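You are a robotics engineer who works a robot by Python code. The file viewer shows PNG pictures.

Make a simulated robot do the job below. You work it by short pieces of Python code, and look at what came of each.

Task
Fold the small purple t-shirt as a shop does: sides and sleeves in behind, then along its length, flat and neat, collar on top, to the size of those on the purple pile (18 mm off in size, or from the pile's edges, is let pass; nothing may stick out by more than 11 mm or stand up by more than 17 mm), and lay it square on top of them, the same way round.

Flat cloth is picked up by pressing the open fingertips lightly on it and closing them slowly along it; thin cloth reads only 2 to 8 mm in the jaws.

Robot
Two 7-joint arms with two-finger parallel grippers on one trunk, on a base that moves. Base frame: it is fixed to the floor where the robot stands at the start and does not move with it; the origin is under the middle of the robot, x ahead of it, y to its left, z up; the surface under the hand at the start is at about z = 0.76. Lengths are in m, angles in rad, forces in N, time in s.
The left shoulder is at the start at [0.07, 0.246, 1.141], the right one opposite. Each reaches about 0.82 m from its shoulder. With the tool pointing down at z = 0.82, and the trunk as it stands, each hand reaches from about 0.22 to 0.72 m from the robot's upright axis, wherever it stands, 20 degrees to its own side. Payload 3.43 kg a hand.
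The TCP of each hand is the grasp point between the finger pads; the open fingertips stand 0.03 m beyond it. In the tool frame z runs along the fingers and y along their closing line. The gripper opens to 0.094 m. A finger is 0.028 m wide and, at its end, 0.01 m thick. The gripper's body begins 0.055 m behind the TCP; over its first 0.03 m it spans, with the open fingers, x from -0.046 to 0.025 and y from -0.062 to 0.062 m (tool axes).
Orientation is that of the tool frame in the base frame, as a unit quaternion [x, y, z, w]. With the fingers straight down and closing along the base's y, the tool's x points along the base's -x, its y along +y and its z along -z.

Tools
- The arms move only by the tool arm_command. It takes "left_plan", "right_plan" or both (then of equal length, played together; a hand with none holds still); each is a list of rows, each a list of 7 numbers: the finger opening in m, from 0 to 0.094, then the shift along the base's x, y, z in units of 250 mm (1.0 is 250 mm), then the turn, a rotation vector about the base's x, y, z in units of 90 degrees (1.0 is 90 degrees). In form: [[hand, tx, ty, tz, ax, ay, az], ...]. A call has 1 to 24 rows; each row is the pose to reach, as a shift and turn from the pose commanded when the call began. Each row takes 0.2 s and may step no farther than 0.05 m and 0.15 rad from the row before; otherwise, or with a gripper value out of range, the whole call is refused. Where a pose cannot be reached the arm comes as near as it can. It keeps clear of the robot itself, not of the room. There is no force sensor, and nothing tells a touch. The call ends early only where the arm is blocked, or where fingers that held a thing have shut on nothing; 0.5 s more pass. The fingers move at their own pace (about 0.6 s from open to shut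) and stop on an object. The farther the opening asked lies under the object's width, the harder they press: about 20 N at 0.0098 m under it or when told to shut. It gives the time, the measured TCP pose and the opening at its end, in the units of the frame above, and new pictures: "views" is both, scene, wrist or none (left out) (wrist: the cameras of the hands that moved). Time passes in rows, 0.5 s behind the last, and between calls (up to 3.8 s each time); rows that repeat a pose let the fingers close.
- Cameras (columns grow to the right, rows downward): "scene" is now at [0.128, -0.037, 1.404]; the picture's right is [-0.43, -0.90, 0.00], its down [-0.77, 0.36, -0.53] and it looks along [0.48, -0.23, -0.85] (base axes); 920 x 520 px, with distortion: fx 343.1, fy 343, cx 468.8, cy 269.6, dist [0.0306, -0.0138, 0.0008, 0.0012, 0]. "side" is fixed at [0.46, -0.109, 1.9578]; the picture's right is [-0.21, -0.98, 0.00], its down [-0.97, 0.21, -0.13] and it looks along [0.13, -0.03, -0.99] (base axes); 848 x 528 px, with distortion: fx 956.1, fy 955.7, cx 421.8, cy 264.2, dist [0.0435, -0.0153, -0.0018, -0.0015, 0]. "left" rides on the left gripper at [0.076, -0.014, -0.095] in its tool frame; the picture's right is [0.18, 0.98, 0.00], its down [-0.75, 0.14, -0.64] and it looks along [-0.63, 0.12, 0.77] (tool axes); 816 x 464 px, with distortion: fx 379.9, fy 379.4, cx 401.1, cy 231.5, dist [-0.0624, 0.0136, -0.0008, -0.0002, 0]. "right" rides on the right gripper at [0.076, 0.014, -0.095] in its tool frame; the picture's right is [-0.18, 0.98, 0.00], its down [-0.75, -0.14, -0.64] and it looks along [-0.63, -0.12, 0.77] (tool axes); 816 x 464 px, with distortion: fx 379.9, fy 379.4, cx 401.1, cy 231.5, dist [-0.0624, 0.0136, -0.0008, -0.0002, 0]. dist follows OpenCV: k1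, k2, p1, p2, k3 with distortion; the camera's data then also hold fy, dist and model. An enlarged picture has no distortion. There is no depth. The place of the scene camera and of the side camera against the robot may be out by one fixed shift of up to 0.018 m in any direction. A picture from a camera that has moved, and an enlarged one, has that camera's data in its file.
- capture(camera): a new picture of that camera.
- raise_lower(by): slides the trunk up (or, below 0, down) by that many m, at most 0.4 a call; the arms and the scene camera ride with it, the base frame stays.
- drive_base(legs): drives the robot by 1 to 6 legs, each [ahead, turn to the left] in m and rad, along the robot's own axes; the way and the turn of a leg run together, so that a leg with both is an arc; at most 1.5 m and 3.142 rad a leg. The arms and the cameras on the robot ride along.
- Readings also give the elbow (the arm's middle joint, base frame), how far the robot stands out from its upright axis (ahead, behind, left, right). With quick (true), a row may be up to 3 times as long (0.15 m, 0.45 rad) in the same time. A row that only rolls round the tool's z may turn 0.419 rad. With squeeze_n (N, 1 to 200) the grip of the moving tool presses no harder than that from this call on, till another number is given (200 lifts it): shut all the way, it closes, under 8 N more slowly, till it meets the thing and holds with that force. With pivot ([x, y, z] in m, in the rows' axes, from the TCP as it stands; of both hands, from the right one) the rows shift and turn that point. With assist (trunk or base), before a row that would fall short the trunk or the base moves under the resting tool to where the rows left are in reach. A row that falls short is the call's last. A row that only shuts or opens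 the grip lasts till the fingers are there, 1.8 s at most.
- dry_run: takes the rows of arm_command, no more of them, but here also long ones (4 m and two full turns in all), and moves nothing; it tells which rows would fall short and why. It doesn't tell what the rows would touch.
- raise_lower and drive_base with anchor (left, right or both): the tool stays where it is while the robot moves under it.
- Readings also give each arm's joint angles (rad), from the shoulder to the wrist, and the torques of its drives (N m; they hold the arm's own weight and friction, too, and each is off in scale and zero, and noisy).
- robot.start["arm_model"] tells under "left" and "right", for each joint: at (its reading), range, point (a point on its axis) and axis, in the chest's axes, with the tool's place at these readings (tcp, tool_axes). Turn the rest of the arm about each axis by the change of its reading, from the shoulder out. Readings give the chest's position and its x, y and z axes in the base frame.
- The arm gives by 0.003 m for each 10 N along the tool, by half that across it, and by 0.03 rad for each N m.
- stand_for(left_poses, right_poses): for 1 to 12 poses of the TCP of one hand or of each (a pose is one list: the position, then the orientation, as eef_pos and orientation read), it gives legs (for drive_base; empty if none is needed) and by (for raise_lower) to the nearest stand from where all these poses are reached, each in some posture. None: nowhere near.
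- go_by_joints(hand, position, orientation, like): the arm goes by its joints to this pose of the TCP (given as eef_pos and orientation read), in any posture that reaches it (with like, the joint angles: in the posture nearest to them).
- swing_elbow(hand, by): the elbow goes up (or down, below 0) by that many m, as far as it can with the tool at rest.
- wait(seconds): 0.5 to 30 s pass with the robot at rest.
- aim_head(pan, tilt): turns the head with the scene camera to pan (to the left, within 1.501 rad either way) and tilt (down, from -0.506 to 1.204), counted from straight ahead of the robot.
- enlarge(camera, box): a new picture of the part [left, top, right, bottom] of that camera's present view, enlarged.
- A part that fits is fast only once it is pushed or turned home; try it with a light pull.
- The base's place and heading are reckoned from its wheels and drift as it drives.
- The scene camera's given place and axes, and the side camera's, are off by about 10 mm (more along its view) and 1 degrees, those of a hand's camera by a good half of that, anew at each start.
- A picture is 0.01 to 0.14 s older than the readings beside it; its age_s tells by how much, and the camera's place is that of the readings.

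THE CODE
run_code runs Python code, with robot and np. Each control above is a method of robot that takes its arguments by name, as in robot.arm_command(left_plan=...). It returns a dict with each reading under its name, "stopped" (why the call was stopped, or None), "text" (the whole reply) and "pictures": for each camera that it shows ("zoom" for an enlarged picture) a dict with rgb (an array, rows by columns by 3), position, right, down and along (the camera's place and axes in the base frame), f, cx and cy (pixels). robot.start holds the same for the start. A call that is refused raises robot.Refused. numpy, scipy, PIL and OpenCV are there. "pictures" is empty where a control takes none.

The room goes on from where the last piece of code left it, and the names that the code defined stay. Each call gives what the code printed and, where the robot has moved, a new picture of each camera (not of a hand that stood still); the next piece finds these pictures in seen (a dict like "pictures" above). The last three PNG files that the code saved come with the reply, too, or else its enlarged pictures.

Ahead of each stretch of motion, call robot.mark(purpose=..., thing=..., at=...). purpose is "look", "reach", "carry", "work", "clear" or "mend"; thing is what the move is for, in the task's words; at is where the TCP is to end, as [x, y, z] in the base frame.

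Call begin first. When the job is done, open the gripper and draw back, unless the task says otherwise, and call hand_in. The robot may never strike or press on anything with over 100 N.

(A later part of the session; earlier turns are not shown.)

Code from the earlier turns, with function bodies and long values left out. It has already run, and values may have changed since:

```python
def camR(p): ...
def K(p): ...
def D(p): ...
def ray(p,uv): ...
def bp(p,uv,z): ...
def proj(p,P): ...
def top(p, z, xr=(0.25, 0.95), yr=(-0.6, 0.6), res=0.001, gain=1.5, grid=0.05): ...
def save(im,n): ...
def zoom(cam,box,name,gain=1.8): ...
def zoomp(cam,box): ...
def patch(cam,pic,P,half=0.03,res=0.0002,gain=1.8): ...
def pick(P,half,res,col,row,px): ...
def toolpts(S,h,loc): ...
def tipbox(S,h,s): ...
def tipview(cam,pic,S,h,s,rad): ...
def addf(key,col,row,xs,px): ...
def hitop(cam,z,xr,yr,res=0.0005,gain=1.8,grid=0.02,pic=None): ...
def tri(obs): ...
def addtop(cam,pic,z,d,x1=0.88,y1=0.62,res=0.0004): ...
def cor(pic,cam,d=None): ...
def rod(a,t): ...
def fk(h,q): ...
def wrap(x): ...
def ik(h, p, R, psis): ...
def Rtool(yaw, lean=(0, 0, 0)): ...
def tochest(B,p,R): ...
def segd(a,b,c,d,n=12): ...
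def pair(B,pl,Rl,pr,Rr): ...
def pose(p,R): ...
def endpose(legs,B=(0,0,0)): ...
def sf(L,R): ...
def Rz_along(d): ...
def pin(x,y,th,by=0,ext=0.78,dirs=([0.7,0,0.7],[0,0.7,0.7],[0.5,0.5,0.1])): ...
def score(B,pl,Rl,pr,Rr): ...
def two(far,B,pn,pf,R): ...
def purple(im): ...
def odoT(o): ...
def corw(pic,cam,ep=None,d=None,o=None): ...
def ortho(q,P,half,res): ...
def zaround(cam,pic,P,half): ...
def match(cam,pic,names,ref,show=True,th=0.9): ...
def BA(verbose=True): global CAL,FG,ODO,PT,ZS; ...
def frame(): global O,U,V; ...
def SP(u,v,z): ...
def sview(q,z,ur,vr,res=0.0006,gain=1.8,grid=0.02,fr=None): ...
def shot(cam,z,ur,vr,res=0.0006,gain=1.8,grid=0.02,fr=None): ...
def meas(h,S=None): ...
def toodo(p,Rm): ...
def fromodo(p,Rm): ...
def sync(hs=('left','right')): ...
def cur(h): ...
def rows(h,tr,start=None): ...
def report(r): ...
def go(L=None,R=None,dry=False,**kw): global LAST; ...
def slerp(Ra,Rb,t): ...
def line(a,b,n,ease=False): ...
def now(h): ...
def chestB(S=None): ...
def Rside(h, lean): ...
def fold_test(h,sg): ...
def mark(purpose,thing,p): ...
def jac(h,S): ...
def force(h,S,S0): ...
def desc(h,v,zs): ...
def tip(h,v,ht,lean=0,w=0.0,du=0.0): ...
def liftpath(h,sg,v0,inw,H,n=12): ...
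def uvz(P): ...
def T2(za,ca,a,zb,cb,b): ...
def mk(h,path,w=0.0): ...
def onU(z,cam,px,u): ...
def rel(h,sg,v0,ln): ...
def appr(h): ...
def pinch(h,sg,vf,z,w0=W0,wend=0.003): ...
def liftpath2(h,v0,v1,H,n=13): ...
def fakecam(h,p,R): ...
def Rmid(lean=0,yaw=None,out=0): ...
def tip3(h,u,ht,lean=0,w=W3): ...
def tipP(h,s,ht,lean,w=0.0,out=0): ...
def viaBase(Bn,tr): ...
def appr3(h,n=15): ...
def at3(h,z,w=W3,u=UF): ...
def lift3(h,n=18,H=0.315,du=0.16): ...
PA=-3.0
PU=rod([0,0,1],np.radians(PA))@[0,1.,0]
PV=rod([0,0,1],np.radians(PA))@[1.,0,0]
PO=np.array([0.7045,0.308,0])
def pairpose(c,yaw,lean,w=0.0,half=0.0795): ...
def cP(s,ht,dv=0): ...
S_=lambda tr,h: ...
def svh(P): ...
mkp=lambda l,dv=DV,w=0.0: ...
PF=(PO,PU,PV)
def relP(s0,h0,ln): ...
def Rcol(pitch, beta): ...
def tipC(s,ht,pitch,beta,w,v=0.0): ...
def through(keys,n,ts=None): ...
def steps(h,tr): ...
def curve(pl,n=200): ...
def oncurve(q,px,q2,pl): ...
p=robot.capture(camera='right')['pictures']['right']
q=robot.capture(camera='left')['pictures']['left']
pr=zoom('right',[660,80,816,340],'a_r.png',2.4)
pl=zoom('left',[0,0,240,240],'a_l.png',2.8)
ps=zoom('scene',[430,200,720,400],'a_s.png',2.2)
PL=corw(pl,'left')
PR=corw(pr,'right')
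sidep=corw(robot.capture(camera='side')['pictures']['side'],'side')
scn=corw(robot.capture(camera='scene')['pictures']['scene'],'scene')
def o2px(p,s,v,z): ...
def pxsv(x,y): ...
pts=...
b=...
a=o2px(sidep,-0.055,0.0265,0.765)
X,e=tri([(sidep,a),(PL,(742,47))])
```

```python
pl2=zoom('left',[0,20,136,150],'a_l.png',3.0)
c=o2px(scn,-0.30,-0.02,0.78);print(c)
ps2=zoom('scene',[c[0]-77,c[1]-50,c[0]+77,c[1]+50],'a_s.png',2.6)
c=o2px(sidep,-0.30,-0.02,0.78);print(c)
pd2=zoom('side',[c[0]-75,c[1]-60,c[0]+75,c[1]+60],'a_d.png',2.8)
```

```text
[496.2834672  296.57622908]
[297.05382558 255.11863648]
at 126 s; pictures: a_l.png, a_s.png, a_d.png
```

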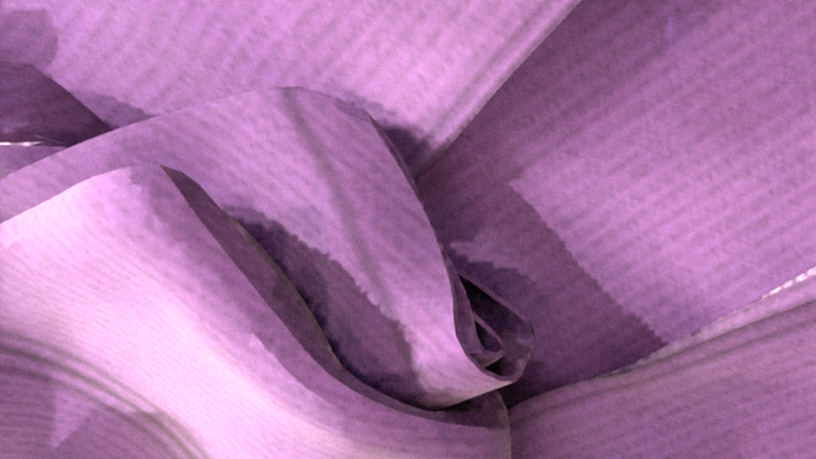

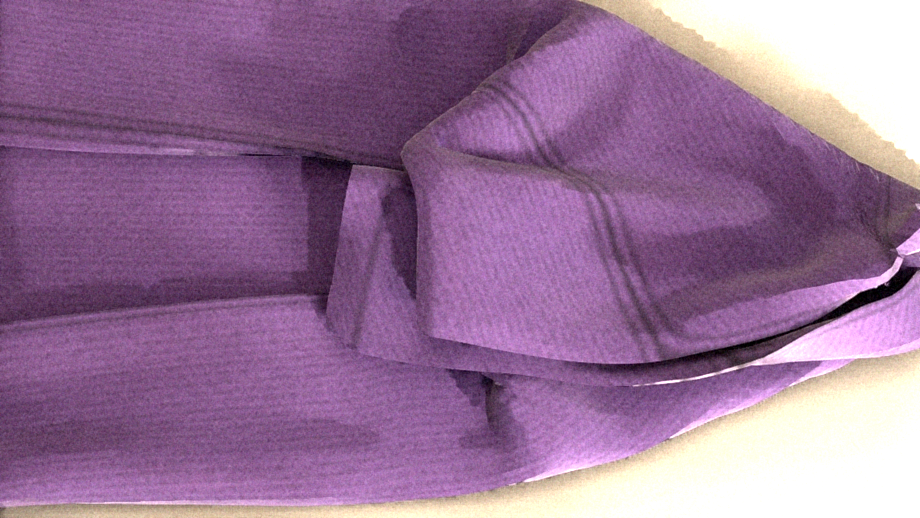

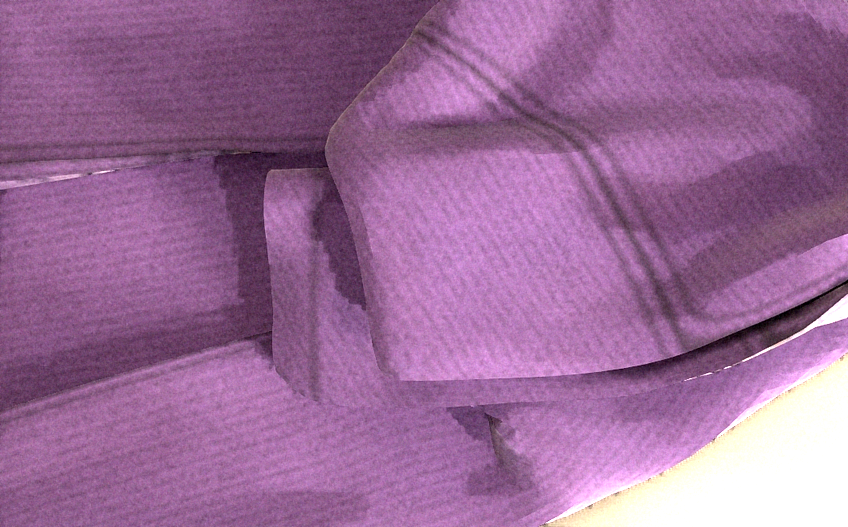

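```python
def W(s,v,z): return np.array([PO[0],PO[1],0])+s*PU+v*PV+[0,0,z]
def RT(yaw,lean=0,d=(1,0)):
    # fingers lean (deg) towards direction d=(s,v)
    dd=d[0]*PU+d[1]*PV;dd=dd/np.linalg.norm(dd)
    return rod(np.cross([0,0,-1.],dd),np.radians(lean))@Rtool(PA+yaw)
def TP(s,v,z,R,w): return (w,W(s,v,z)-0.0296*R[:,2],R)
def tipof(h):
    p,R=meas(h);q=p+0.0296*R[:,2];x=svh(q)[0];return np.array([x[0],x[1],q[2]]).round(4)
print(RT(0,30,(1,0))[:,2],RT(75)[:,1],RT(75)[:,0])
hov=TP(-0.325,-0.045,0.835,RT(72),0.045)
tr=through([now('right'),TP(-0.53,-0.03,0.895,RT(56),0.05),hov],12);print(steps('right',tr))
go(R=tr,dry=True)
arc=[TP(-0.308,-0.036,0.777,RT(72),0.045),TP(-0.32,-0.02,0.84,RT(68),0),TP(-0.375,0.07,0.88,RT(60),0),TP(-0.44,0.16,0.83,RT(60,15,(0.5,-0.87)),0),TP(-0.46,0.185,0.77,RT(60,22,(0.5,-0.87)),0)]
go(R=[hov]+arc,dry=True)
```

```text
[ 0.02616798  0.49931477 -0.8660254 ] [-0.95105652  0.30901699  0.        ] [-0.30901699 -0.95105652  0.        ]
(np.float64(0.044), np.float64(0.057))
dry: right hand would fall short: row 5, 6, 7, 8, 9, 10, 11, 12 (row 5: joint 1, 4 at its end (1 is at the shoulder); short by 0.009 m and 0.017 rad; another posture of the arm reaches the last pose; with assist the robot looks for a place from which the rows are in reach)
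dry: right hand would fall short: row 1 (row 1: joint 4 at its end (1 is at the shoulder); short by 0.157 m and 0.209 rad; another posture of the arm reaches the last pose; with assist the robot looks for a place from which the rows are in reach)
at 126 s; pictures: scene, side
```

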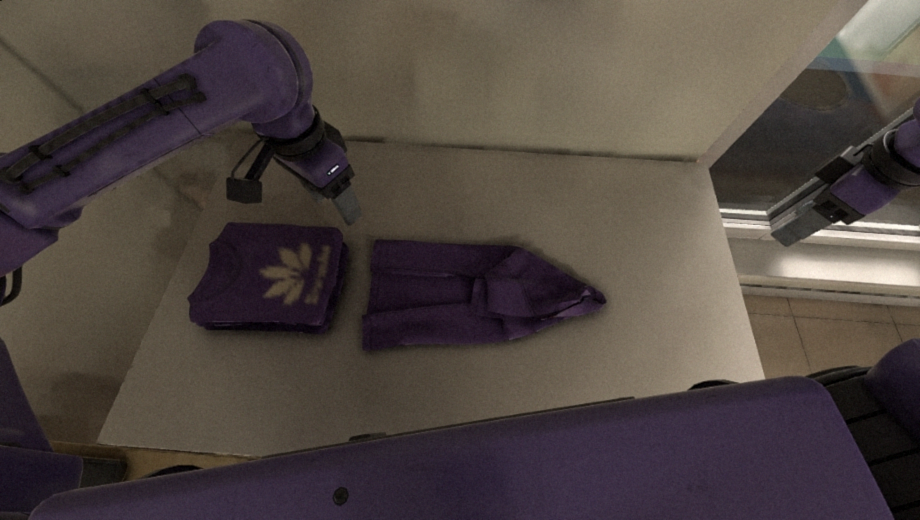

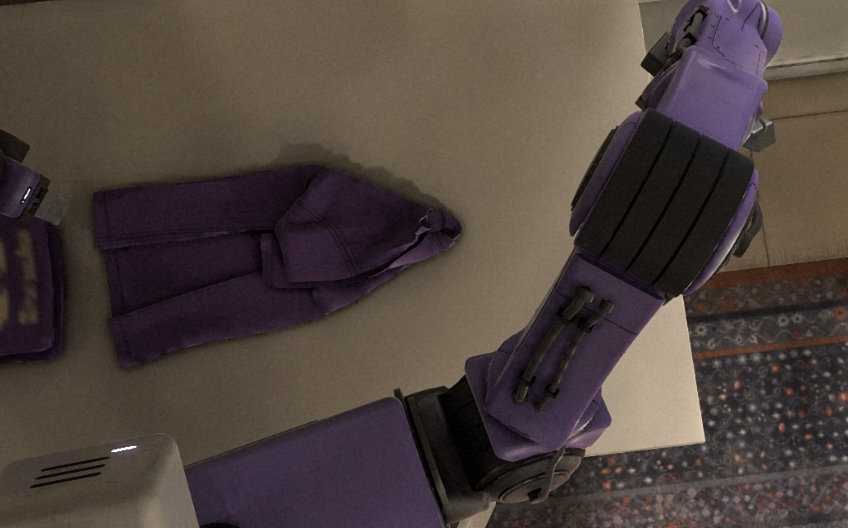

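```python
hov=TP(-0.335,-0.035,0.825,RT(72),0.045)
tr=through([now('right'),TP(-0.56,0.075,0.885,RT(52),0.05),TP(-0.41,0.03,0.855,RT(66),0.045),hov],13,[0,0.42,0.78,1]);print(steps('right',tr))
go(R=tr,dry=True)
go(R=tr[1::2]+[hov]+arc,dry=True)
for Bn in[(0.27,0.05,0),(0.25,0.05,3),(0.22,0.05,7)]:
    print(Bn);go(R=viaBase(Bn,[TP(-0.56,0.0,0.885,RT(52),0.05),hov]+arc),dry=True)
```

```text
(np.float64(0.042), np.float64(0.067))
dry: every row is in reach
dry: every row is in reach
(0.27, 0.05, 0)
dry: every row is in reach
(0.25, 0.05, 3)
dry: every row is in reach
(0.22, 0.05, 7)
dry: right hand would fall short: row 7 (row 7: the arm is stretched; short by 0.011 m and 0.017 rad; the last pose is in reach with the trunk moved by -0.05 m; with assist the robot looks for a place from which the rows are in reach)
at 126 s; pictures: scene, side
```

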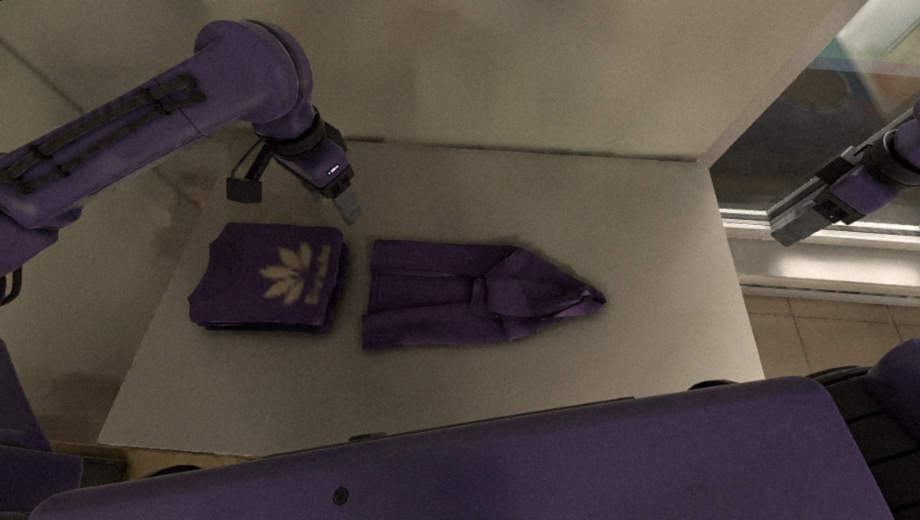

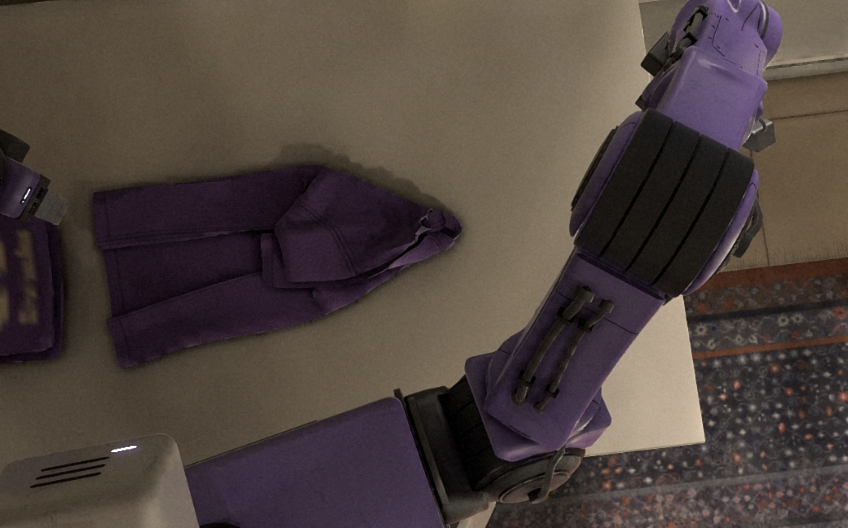

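```python
hov=TP(-0.325,-0.036,0.822,RT(72),0.045)
tr=through([now('right'),TP(-0.56,0.075,0.885,RT(52),0.05),TP(-0.41,0.03,0.855,RT(66),0.045),hov],13,[0,0.42,0.78,1]);print(steps('right',tr))
mark('mend','far sleeve of the small purple t-shirt',hov[1])
r=go(R=tr);HOV=r
pr3=zoom('right',[250,60,620,320],'a_r.png',2.4)
```

```text
(np.float64(0.041), np.float64(0.067))
t 129.7 stopped None
left [0.7594 0.2599 0.97  ] err mm [-0.6 -0.1  0. ] deg [0.  0.  0.2] w 0.0559 q [1.426, 0.796, 1.77, 1.951, -0.918, -2.093, 1.066] tq [13.58, 2.1, 8.34, 1.08, -0.09, 0.0, 0.22] elb [0.56, 0.526, 1.115]
right [ 0.6511 -0.015   0.8519] err mm [-0.5 -0.4  0.3] deg [-0.  -0.2 -0.4] w 0.0454 q [2.524, -0.138, 0.44, 2.36, -0.682, -0.255, 0.168] tq [9.42, 4.11, 1.03, -1.89, 0.01, -0.01, -0.06] elb [0.606, -0.101, 1.359]
chest [0.3264, 0.0586, 1.1467]
at 130 s; pictures: scene, right, side, a_r.png
```

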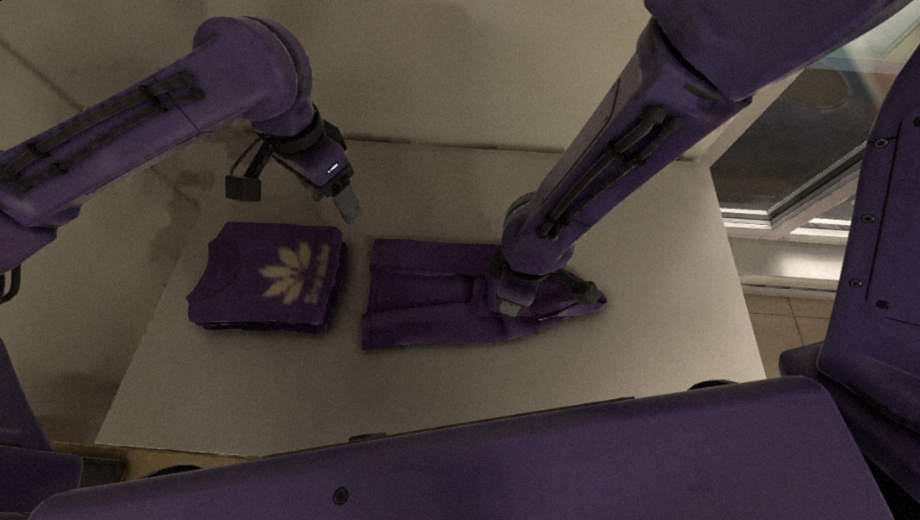

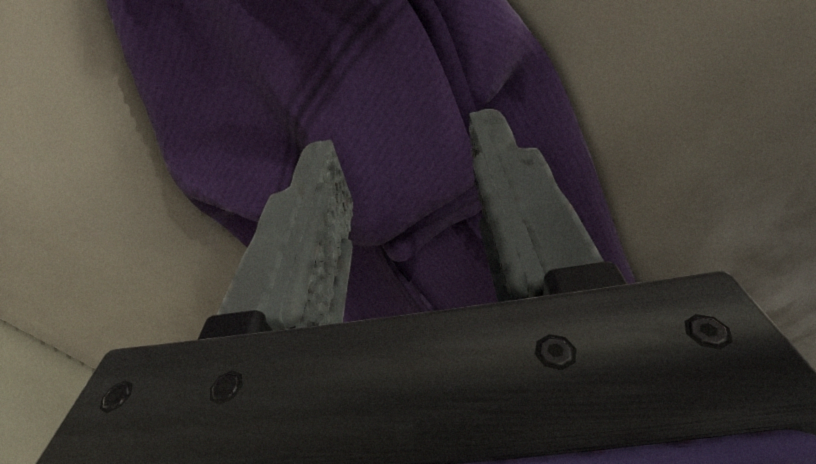

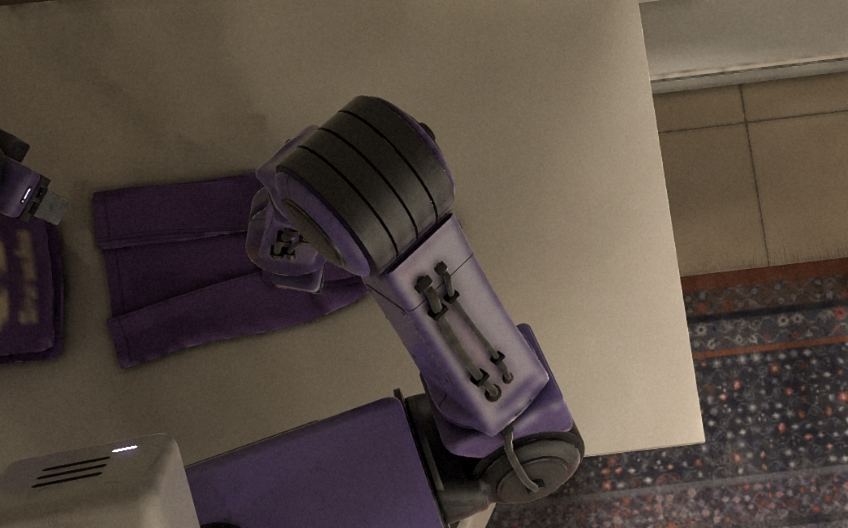

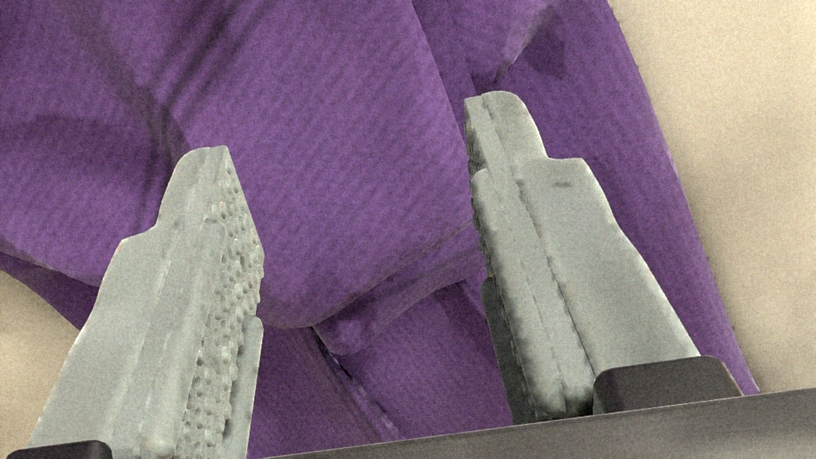

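```python
pr4=zoom('right',[360,0,560,200],'a_r.png',3.0)
PR4=corw(pr4,'right');PS2=corw(ps2,'scene');PD2=corw(pd2,'side')
print(svh(PR4['position']))
ims=[]
for z in(0.775,0.79):
    ims.append(np.hstack([sview(q,z,(-0.39,-0.25),(-0.09,0.03),0.00033,3.0,0.02,PF) for q in(corw(zoomp('right',[230,0,600,300]),'right'),PS2,PD2)]))
save(np.vstack(ims),'a_o.png')
```

```text
[[-0.3865 -0.069   0.1201]]
at 130 s; pictures: a_r.png, a_o.png
```

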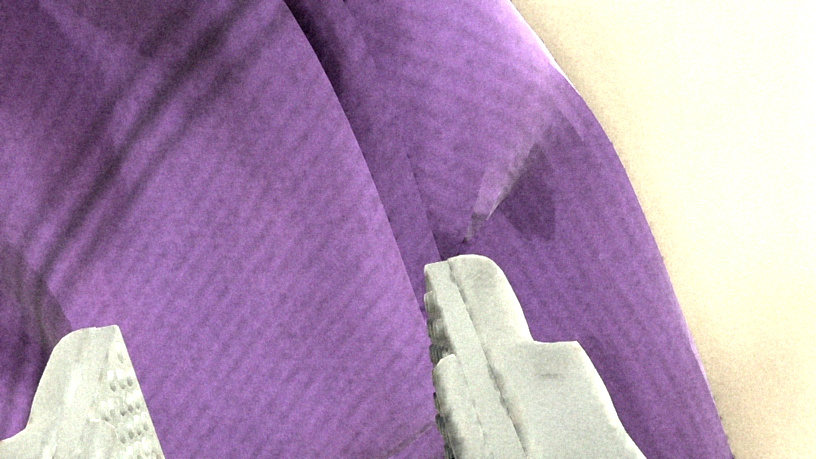

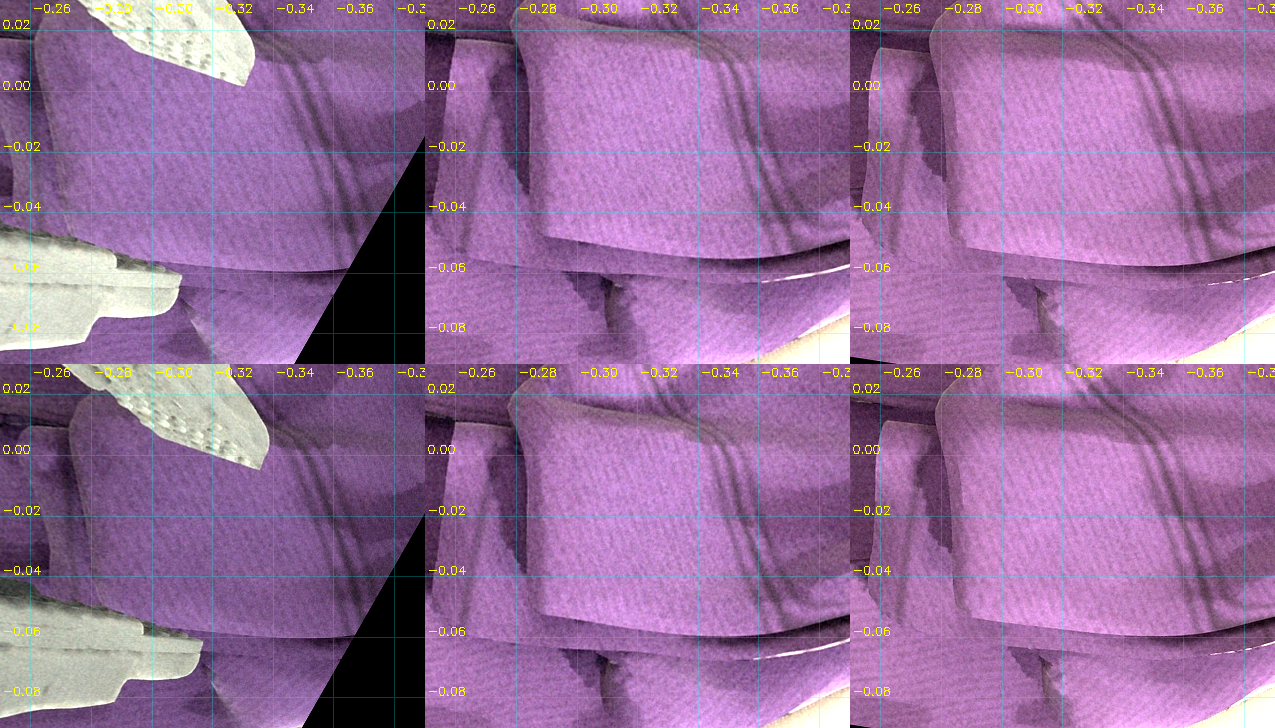

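```python
R_=RT(80);cd=np.array([-0.17,0.985])  # closing direction (s,v)
o0=np.array([-0.305,-0.0585])
def pin1(w,adv,z): 
    c=o0+cd*(adv+w/2);return TP(c[0],c[1],z,R_,w)
tr=line(now('right'),pin1(0.045,0,0.797),2)+[pin1(0.045,0,0.786),pin1(0.045,0,0.781)]
for w in(0.037,0.029,0.021,0.013): tr.append(pin1(w,(0.045-w)*0.28,0.781))
tr+=[pin1(0,0.0125,0.781)]*3
c=o0+cd*0.0125
tr+=[TP(c[0]-0.001,c[1]+0.002,0.793,RT(79),0),TP(c[0]-0.004,c[1]+0.009,0.812,RT(77),0),TP(c[0]-0.011,c[1]+0.022,0.83,RT(74),0)]
print(steps('right',tr));go(R=tr,dry=True)
mark('mend','far sleeve of the small purple t-shirt',tr[-1][1])
r=go(R=tr)
_=zoom('left',[0,0,240,200],'a_l.png',2.8)
_=zoom('right',[200,0,640,330],'a_r.png',2.6)
```

```text
(np.float64(0.023), np.float64(0.07))
dry: every row is in reach
t 133.4 stopped None
left [0.7593 0.2603 0.9699] err mm [-0.7  0.3 -0.1] deg [-0.1 -0.1  0.2] w 0.0559 q [1.426, 0.796, 1.77, 1.951, -0.915, -2.094, 1.066] tq [14.6, 1.25, 8.17, 0.69, -0.05, -0.11, 0.27] elb [0.56, 0.526, 1.115]
right [ 0.6634 -0.0081  0.8597] err mm [-0.3  0.3  0.1] deg [-0.  -0.2 -0.1] w 0.0065 q [2.489, -0.028, 0.471, 2.321, -0.805, -0.387, 0.262] tq [10.63, 3.7, 1.61, -1.96, 0.04, -0.11, -0.04] elb [0.619, -0.13, 1.355]
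chest [0.3264, 0.059, 1.1458]
at 134 s; pictures: scene, right, side, a_l.png, a_r.png
```

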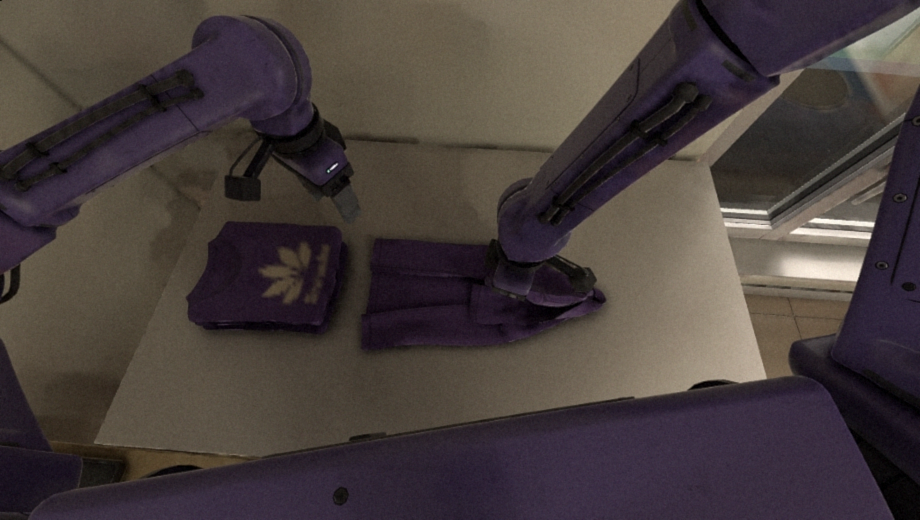

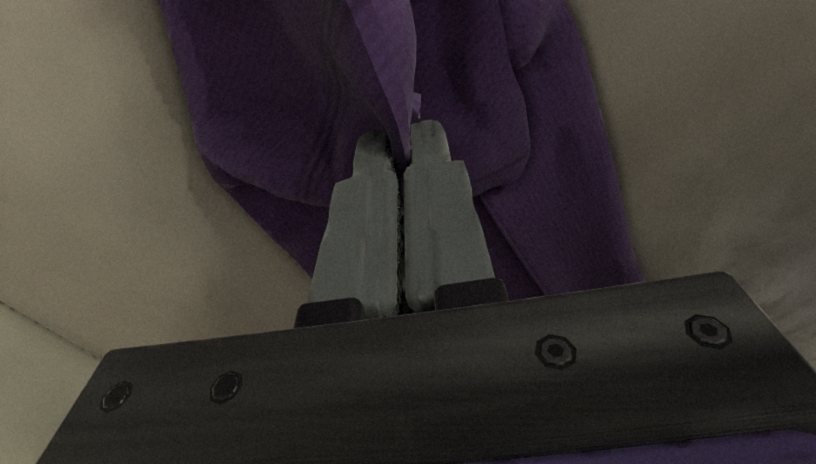

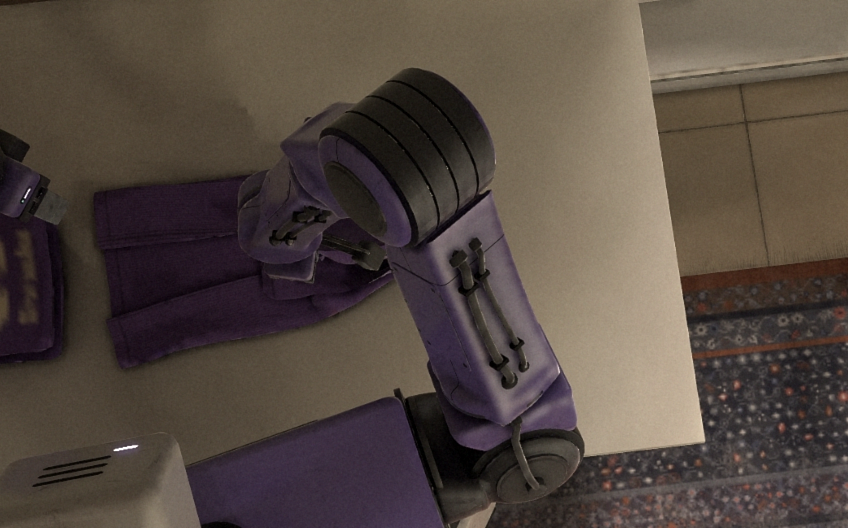

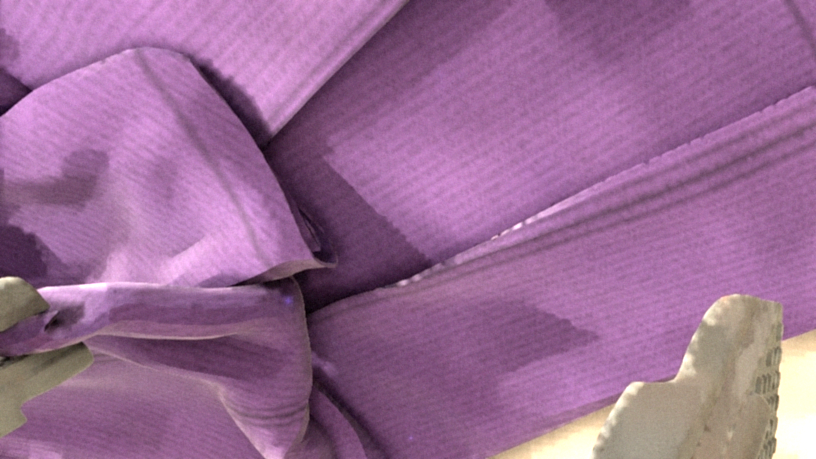

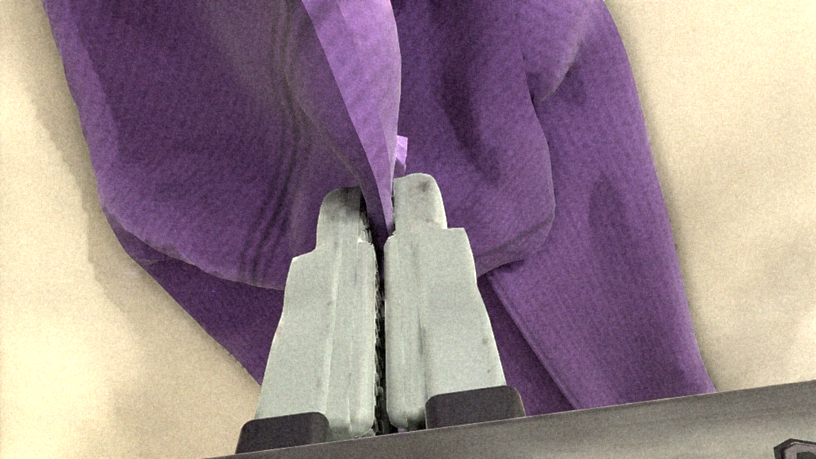

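```python
dl=(0.846,-0.53)
keys=[now('right'),TP(-0.355,0.04,0.872,RT(64,4,dl),0),TP(-0.415,0.125,0.858,RT(50,16,dl),0),TP(-0.457,0.18,0.81,RT(39,29,dl),0),TP(-0.468,0.195,0.776,RT(35,35,dl),0)]
tr=through(keys,16,[0,0.25,0.55,0.83,1]);print(steps('right',tr));go(R=tr,dry=True)
mark('mend','far sleeve of the small purple t-shirt',tr[-1][1])
r=go(R=tr)
save(shot('scene',0.765,(-0.62,-0.02),(-0.2,0.34),0.0006,2.0,0.02,PF),'a_scene.png')
```

```text
(np.float64(0.029), np.float64(0.09))
dry: every row is in reach
t 137.3 stopped None
left [0.7594 0.2599 0.97  ] err mm [-0.6 -0.1  0. ] deg [0.  0.  0.2] w 0.0559 q [1.428, 0.796, 1.77, 1.951, -0.915, -2.094, 1.066] tq [14.04, 1.13, 8.19, 0.69, -0.04, -0.08, 0.23] elb [0.56, 0.526, 1.115]
right [ 0.8828 -0.1838  0.8001] err mm [-0.1  0.6 -0.1] deg [-0.1 -0.2 -0.2] w 0.0061 q [1.761, 0.723, 0.548, 1.173, 0.073, -1.312, -0.304] tq [15.64, -1.07, 4.98, -3.54, 0.41, -0.09, -0.05] elb [0.677, -0.326, 1.159]
chest [0.3265, 0.0586, 1.1459]
at 137 s; pictures: scene, right, side, a_scene.png
```

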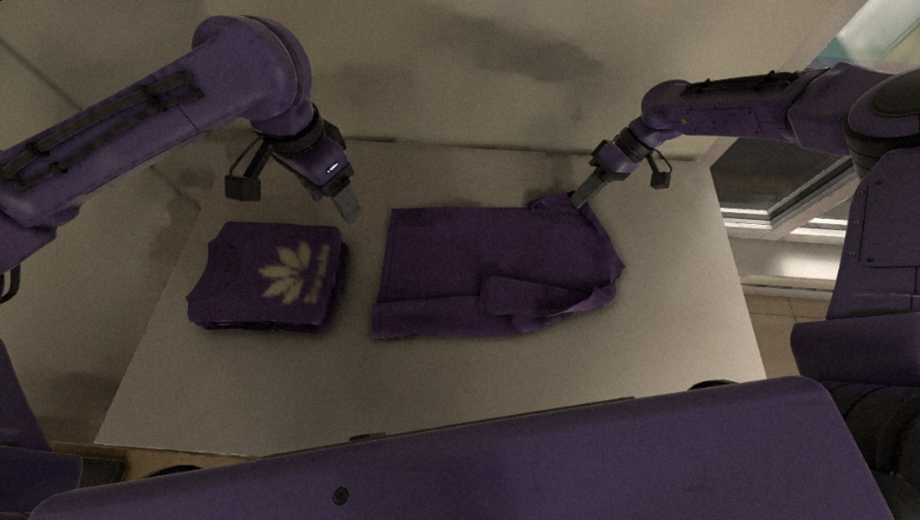

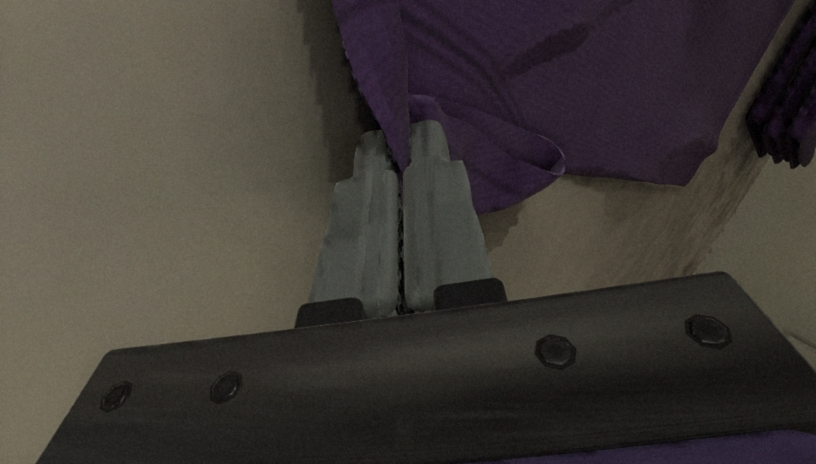

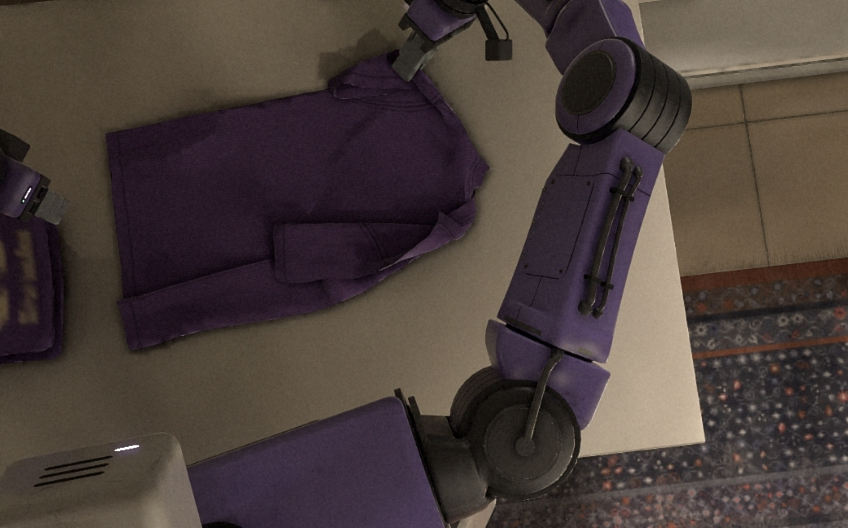

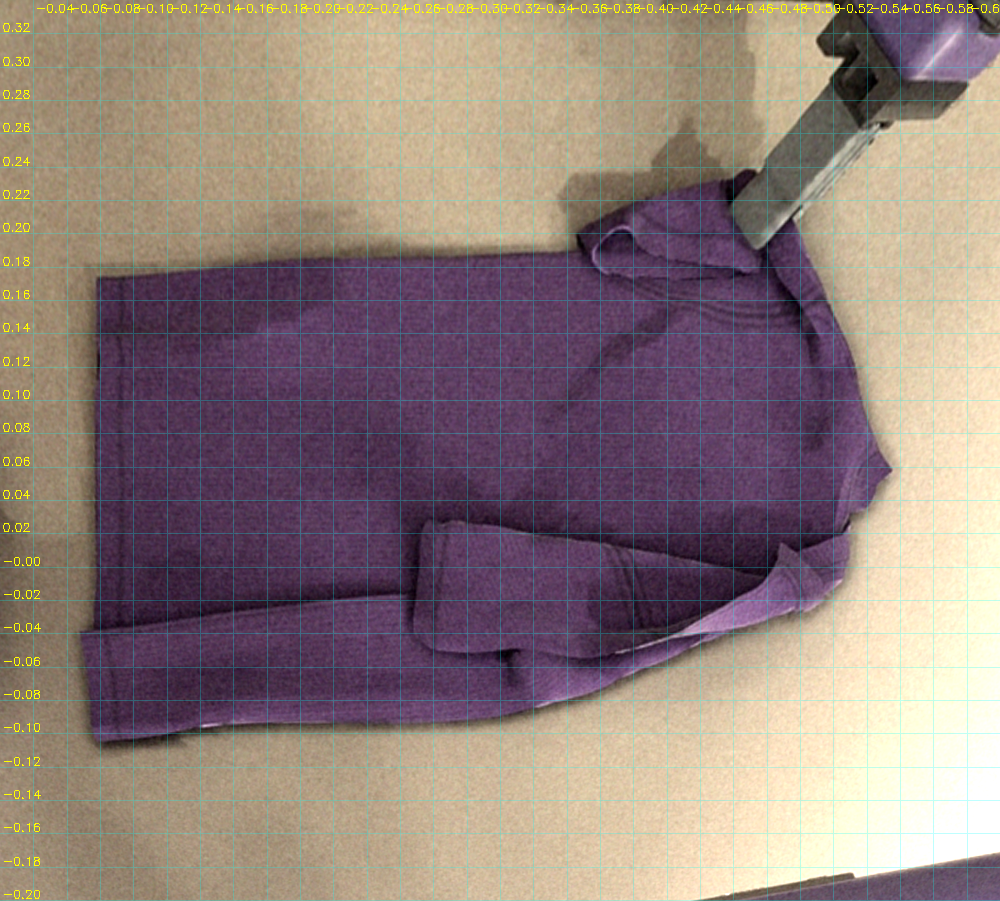

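```python
Rr=RT(35,35,dl)
tr=[TP(-0.468,0.196,0.781,Rr,0.018),TP(-0.468,0.197,0.786,Rr,0.034),TP(-0.469,0.199,0.789,Rr,0.042)]
tr+=[TP(-0.474,0.207,0.797,Rr,0.045),TP(-0.483,0.217,0.812,RT(36,32,dl),0.045),TP(-0.495,0.22,0.835,RT(38,27,dl),0.045),TP(-0.51,0.21,0.86,RT(41,21,dl),0.045),TP(-0.525,0.19,0.88,RT(44,15,dl),0.045)]
print(steps('right',tr));go(R=tr,dry=True)
mark('clear','far sleeve of the small purple t-shirt',tr[-1][1])
r=go(R=tr)
save(shot('scene',0.765,(-0.62,-0.02),(-0.2,0.34),0.0006,2.0,0.02,PF),'a_scene.png')
```

```text
(np.float64(0.033), np.float64(0.117))
dry: every row is in reach
t 139.6 stopped None
left [0.7596 0.26   0.9698] err mm [-0.4 -0.  -0.2] deg [-0.1  0.   0.2] w 0.0559 q [1.428, 0.796, 1.77, 1.951, -0.915, -2.094, 1.066] tq [14.41, 2.05, 8.38, 1.01, -0.06, -0.07, 0.25] elb [0.56, 0.526, 1.115]
right [ 0.8711 -0.2325  0.908 ] err mm [ 0.6  0.5 -0.6] deg [-0.1 -0.2 -0.2] w 0.0448 q [2.325, 0.829, 0.302, 1.585, -0.358, -1.213, -0.155] tq [13.52, -5.83, 5.73, -3.78, 0.32, -0.14, 0.02] elb [0.619, -0.361, 1.258]
chest [0.3268, 0.0587, 1.1457]
at 140 s; pictures: scene, right, side, a_scene.png
```

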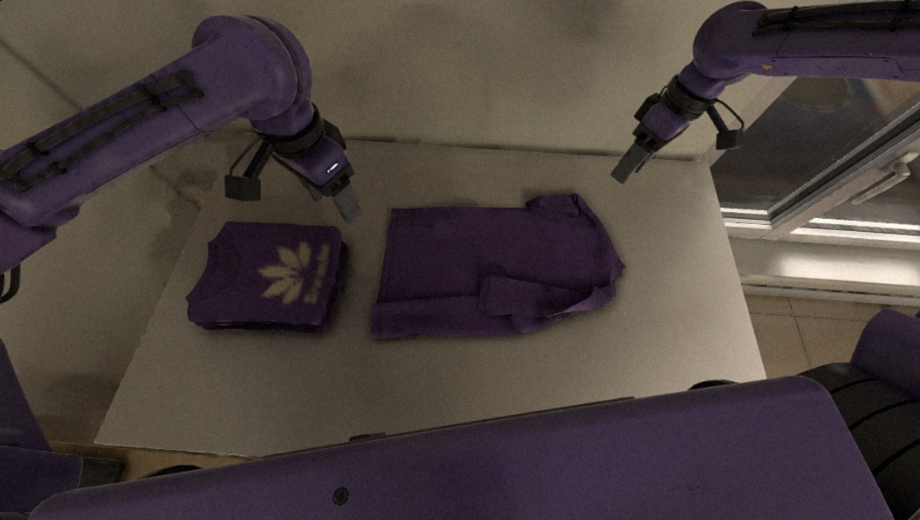

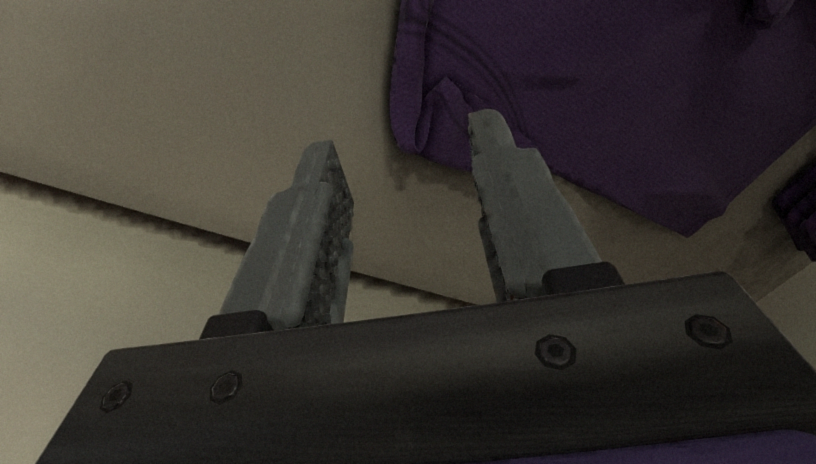

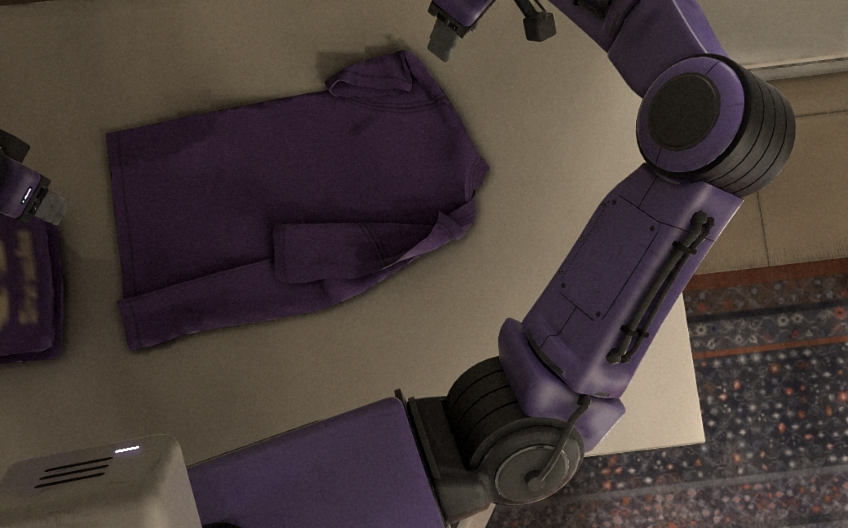

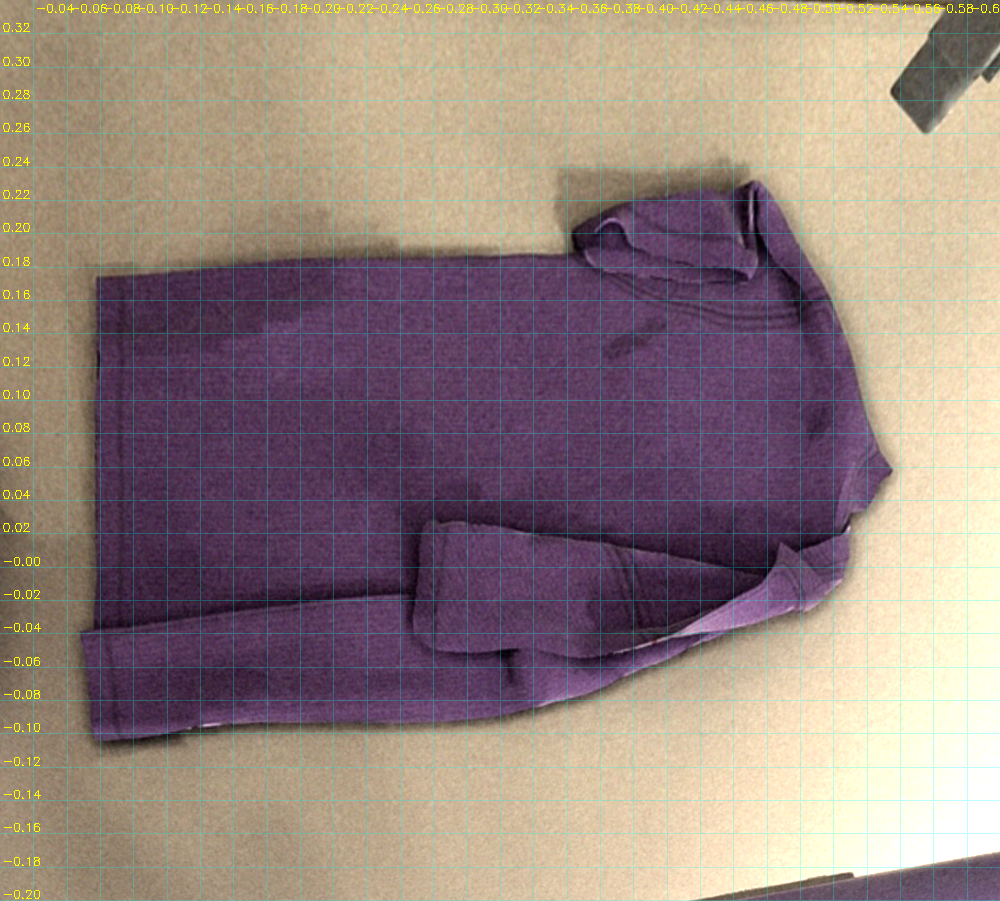

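```python
a=shot('side',0.768,(-0.54,-0.33),(0.11,0.26),0.00025,2.6,0.02,PF)
b=shot('scene',0.768,(-0.54,-0.33),(0.11,0.26),0.00025,2.6,0.02,PF)
save(np.vstack([a,b]),'a_far.png')
prf=zoom('right',[370,0,560,190],'a_r.png',3.0)
a=shot('side',0.772,(-0.57,-0.24),(-0.11,0.07),0.0003,2.6,0.02,PF)
b=shot('scene',0.772,(-0.57,-0.24),(-0.11,0.07),0.0003,2.6,0.02,PF)
save(np.vstack([a,b]),'a_near.png')
```

```text
at 140 s; pictures: a_far.png, a_r.png, a_near.png
```

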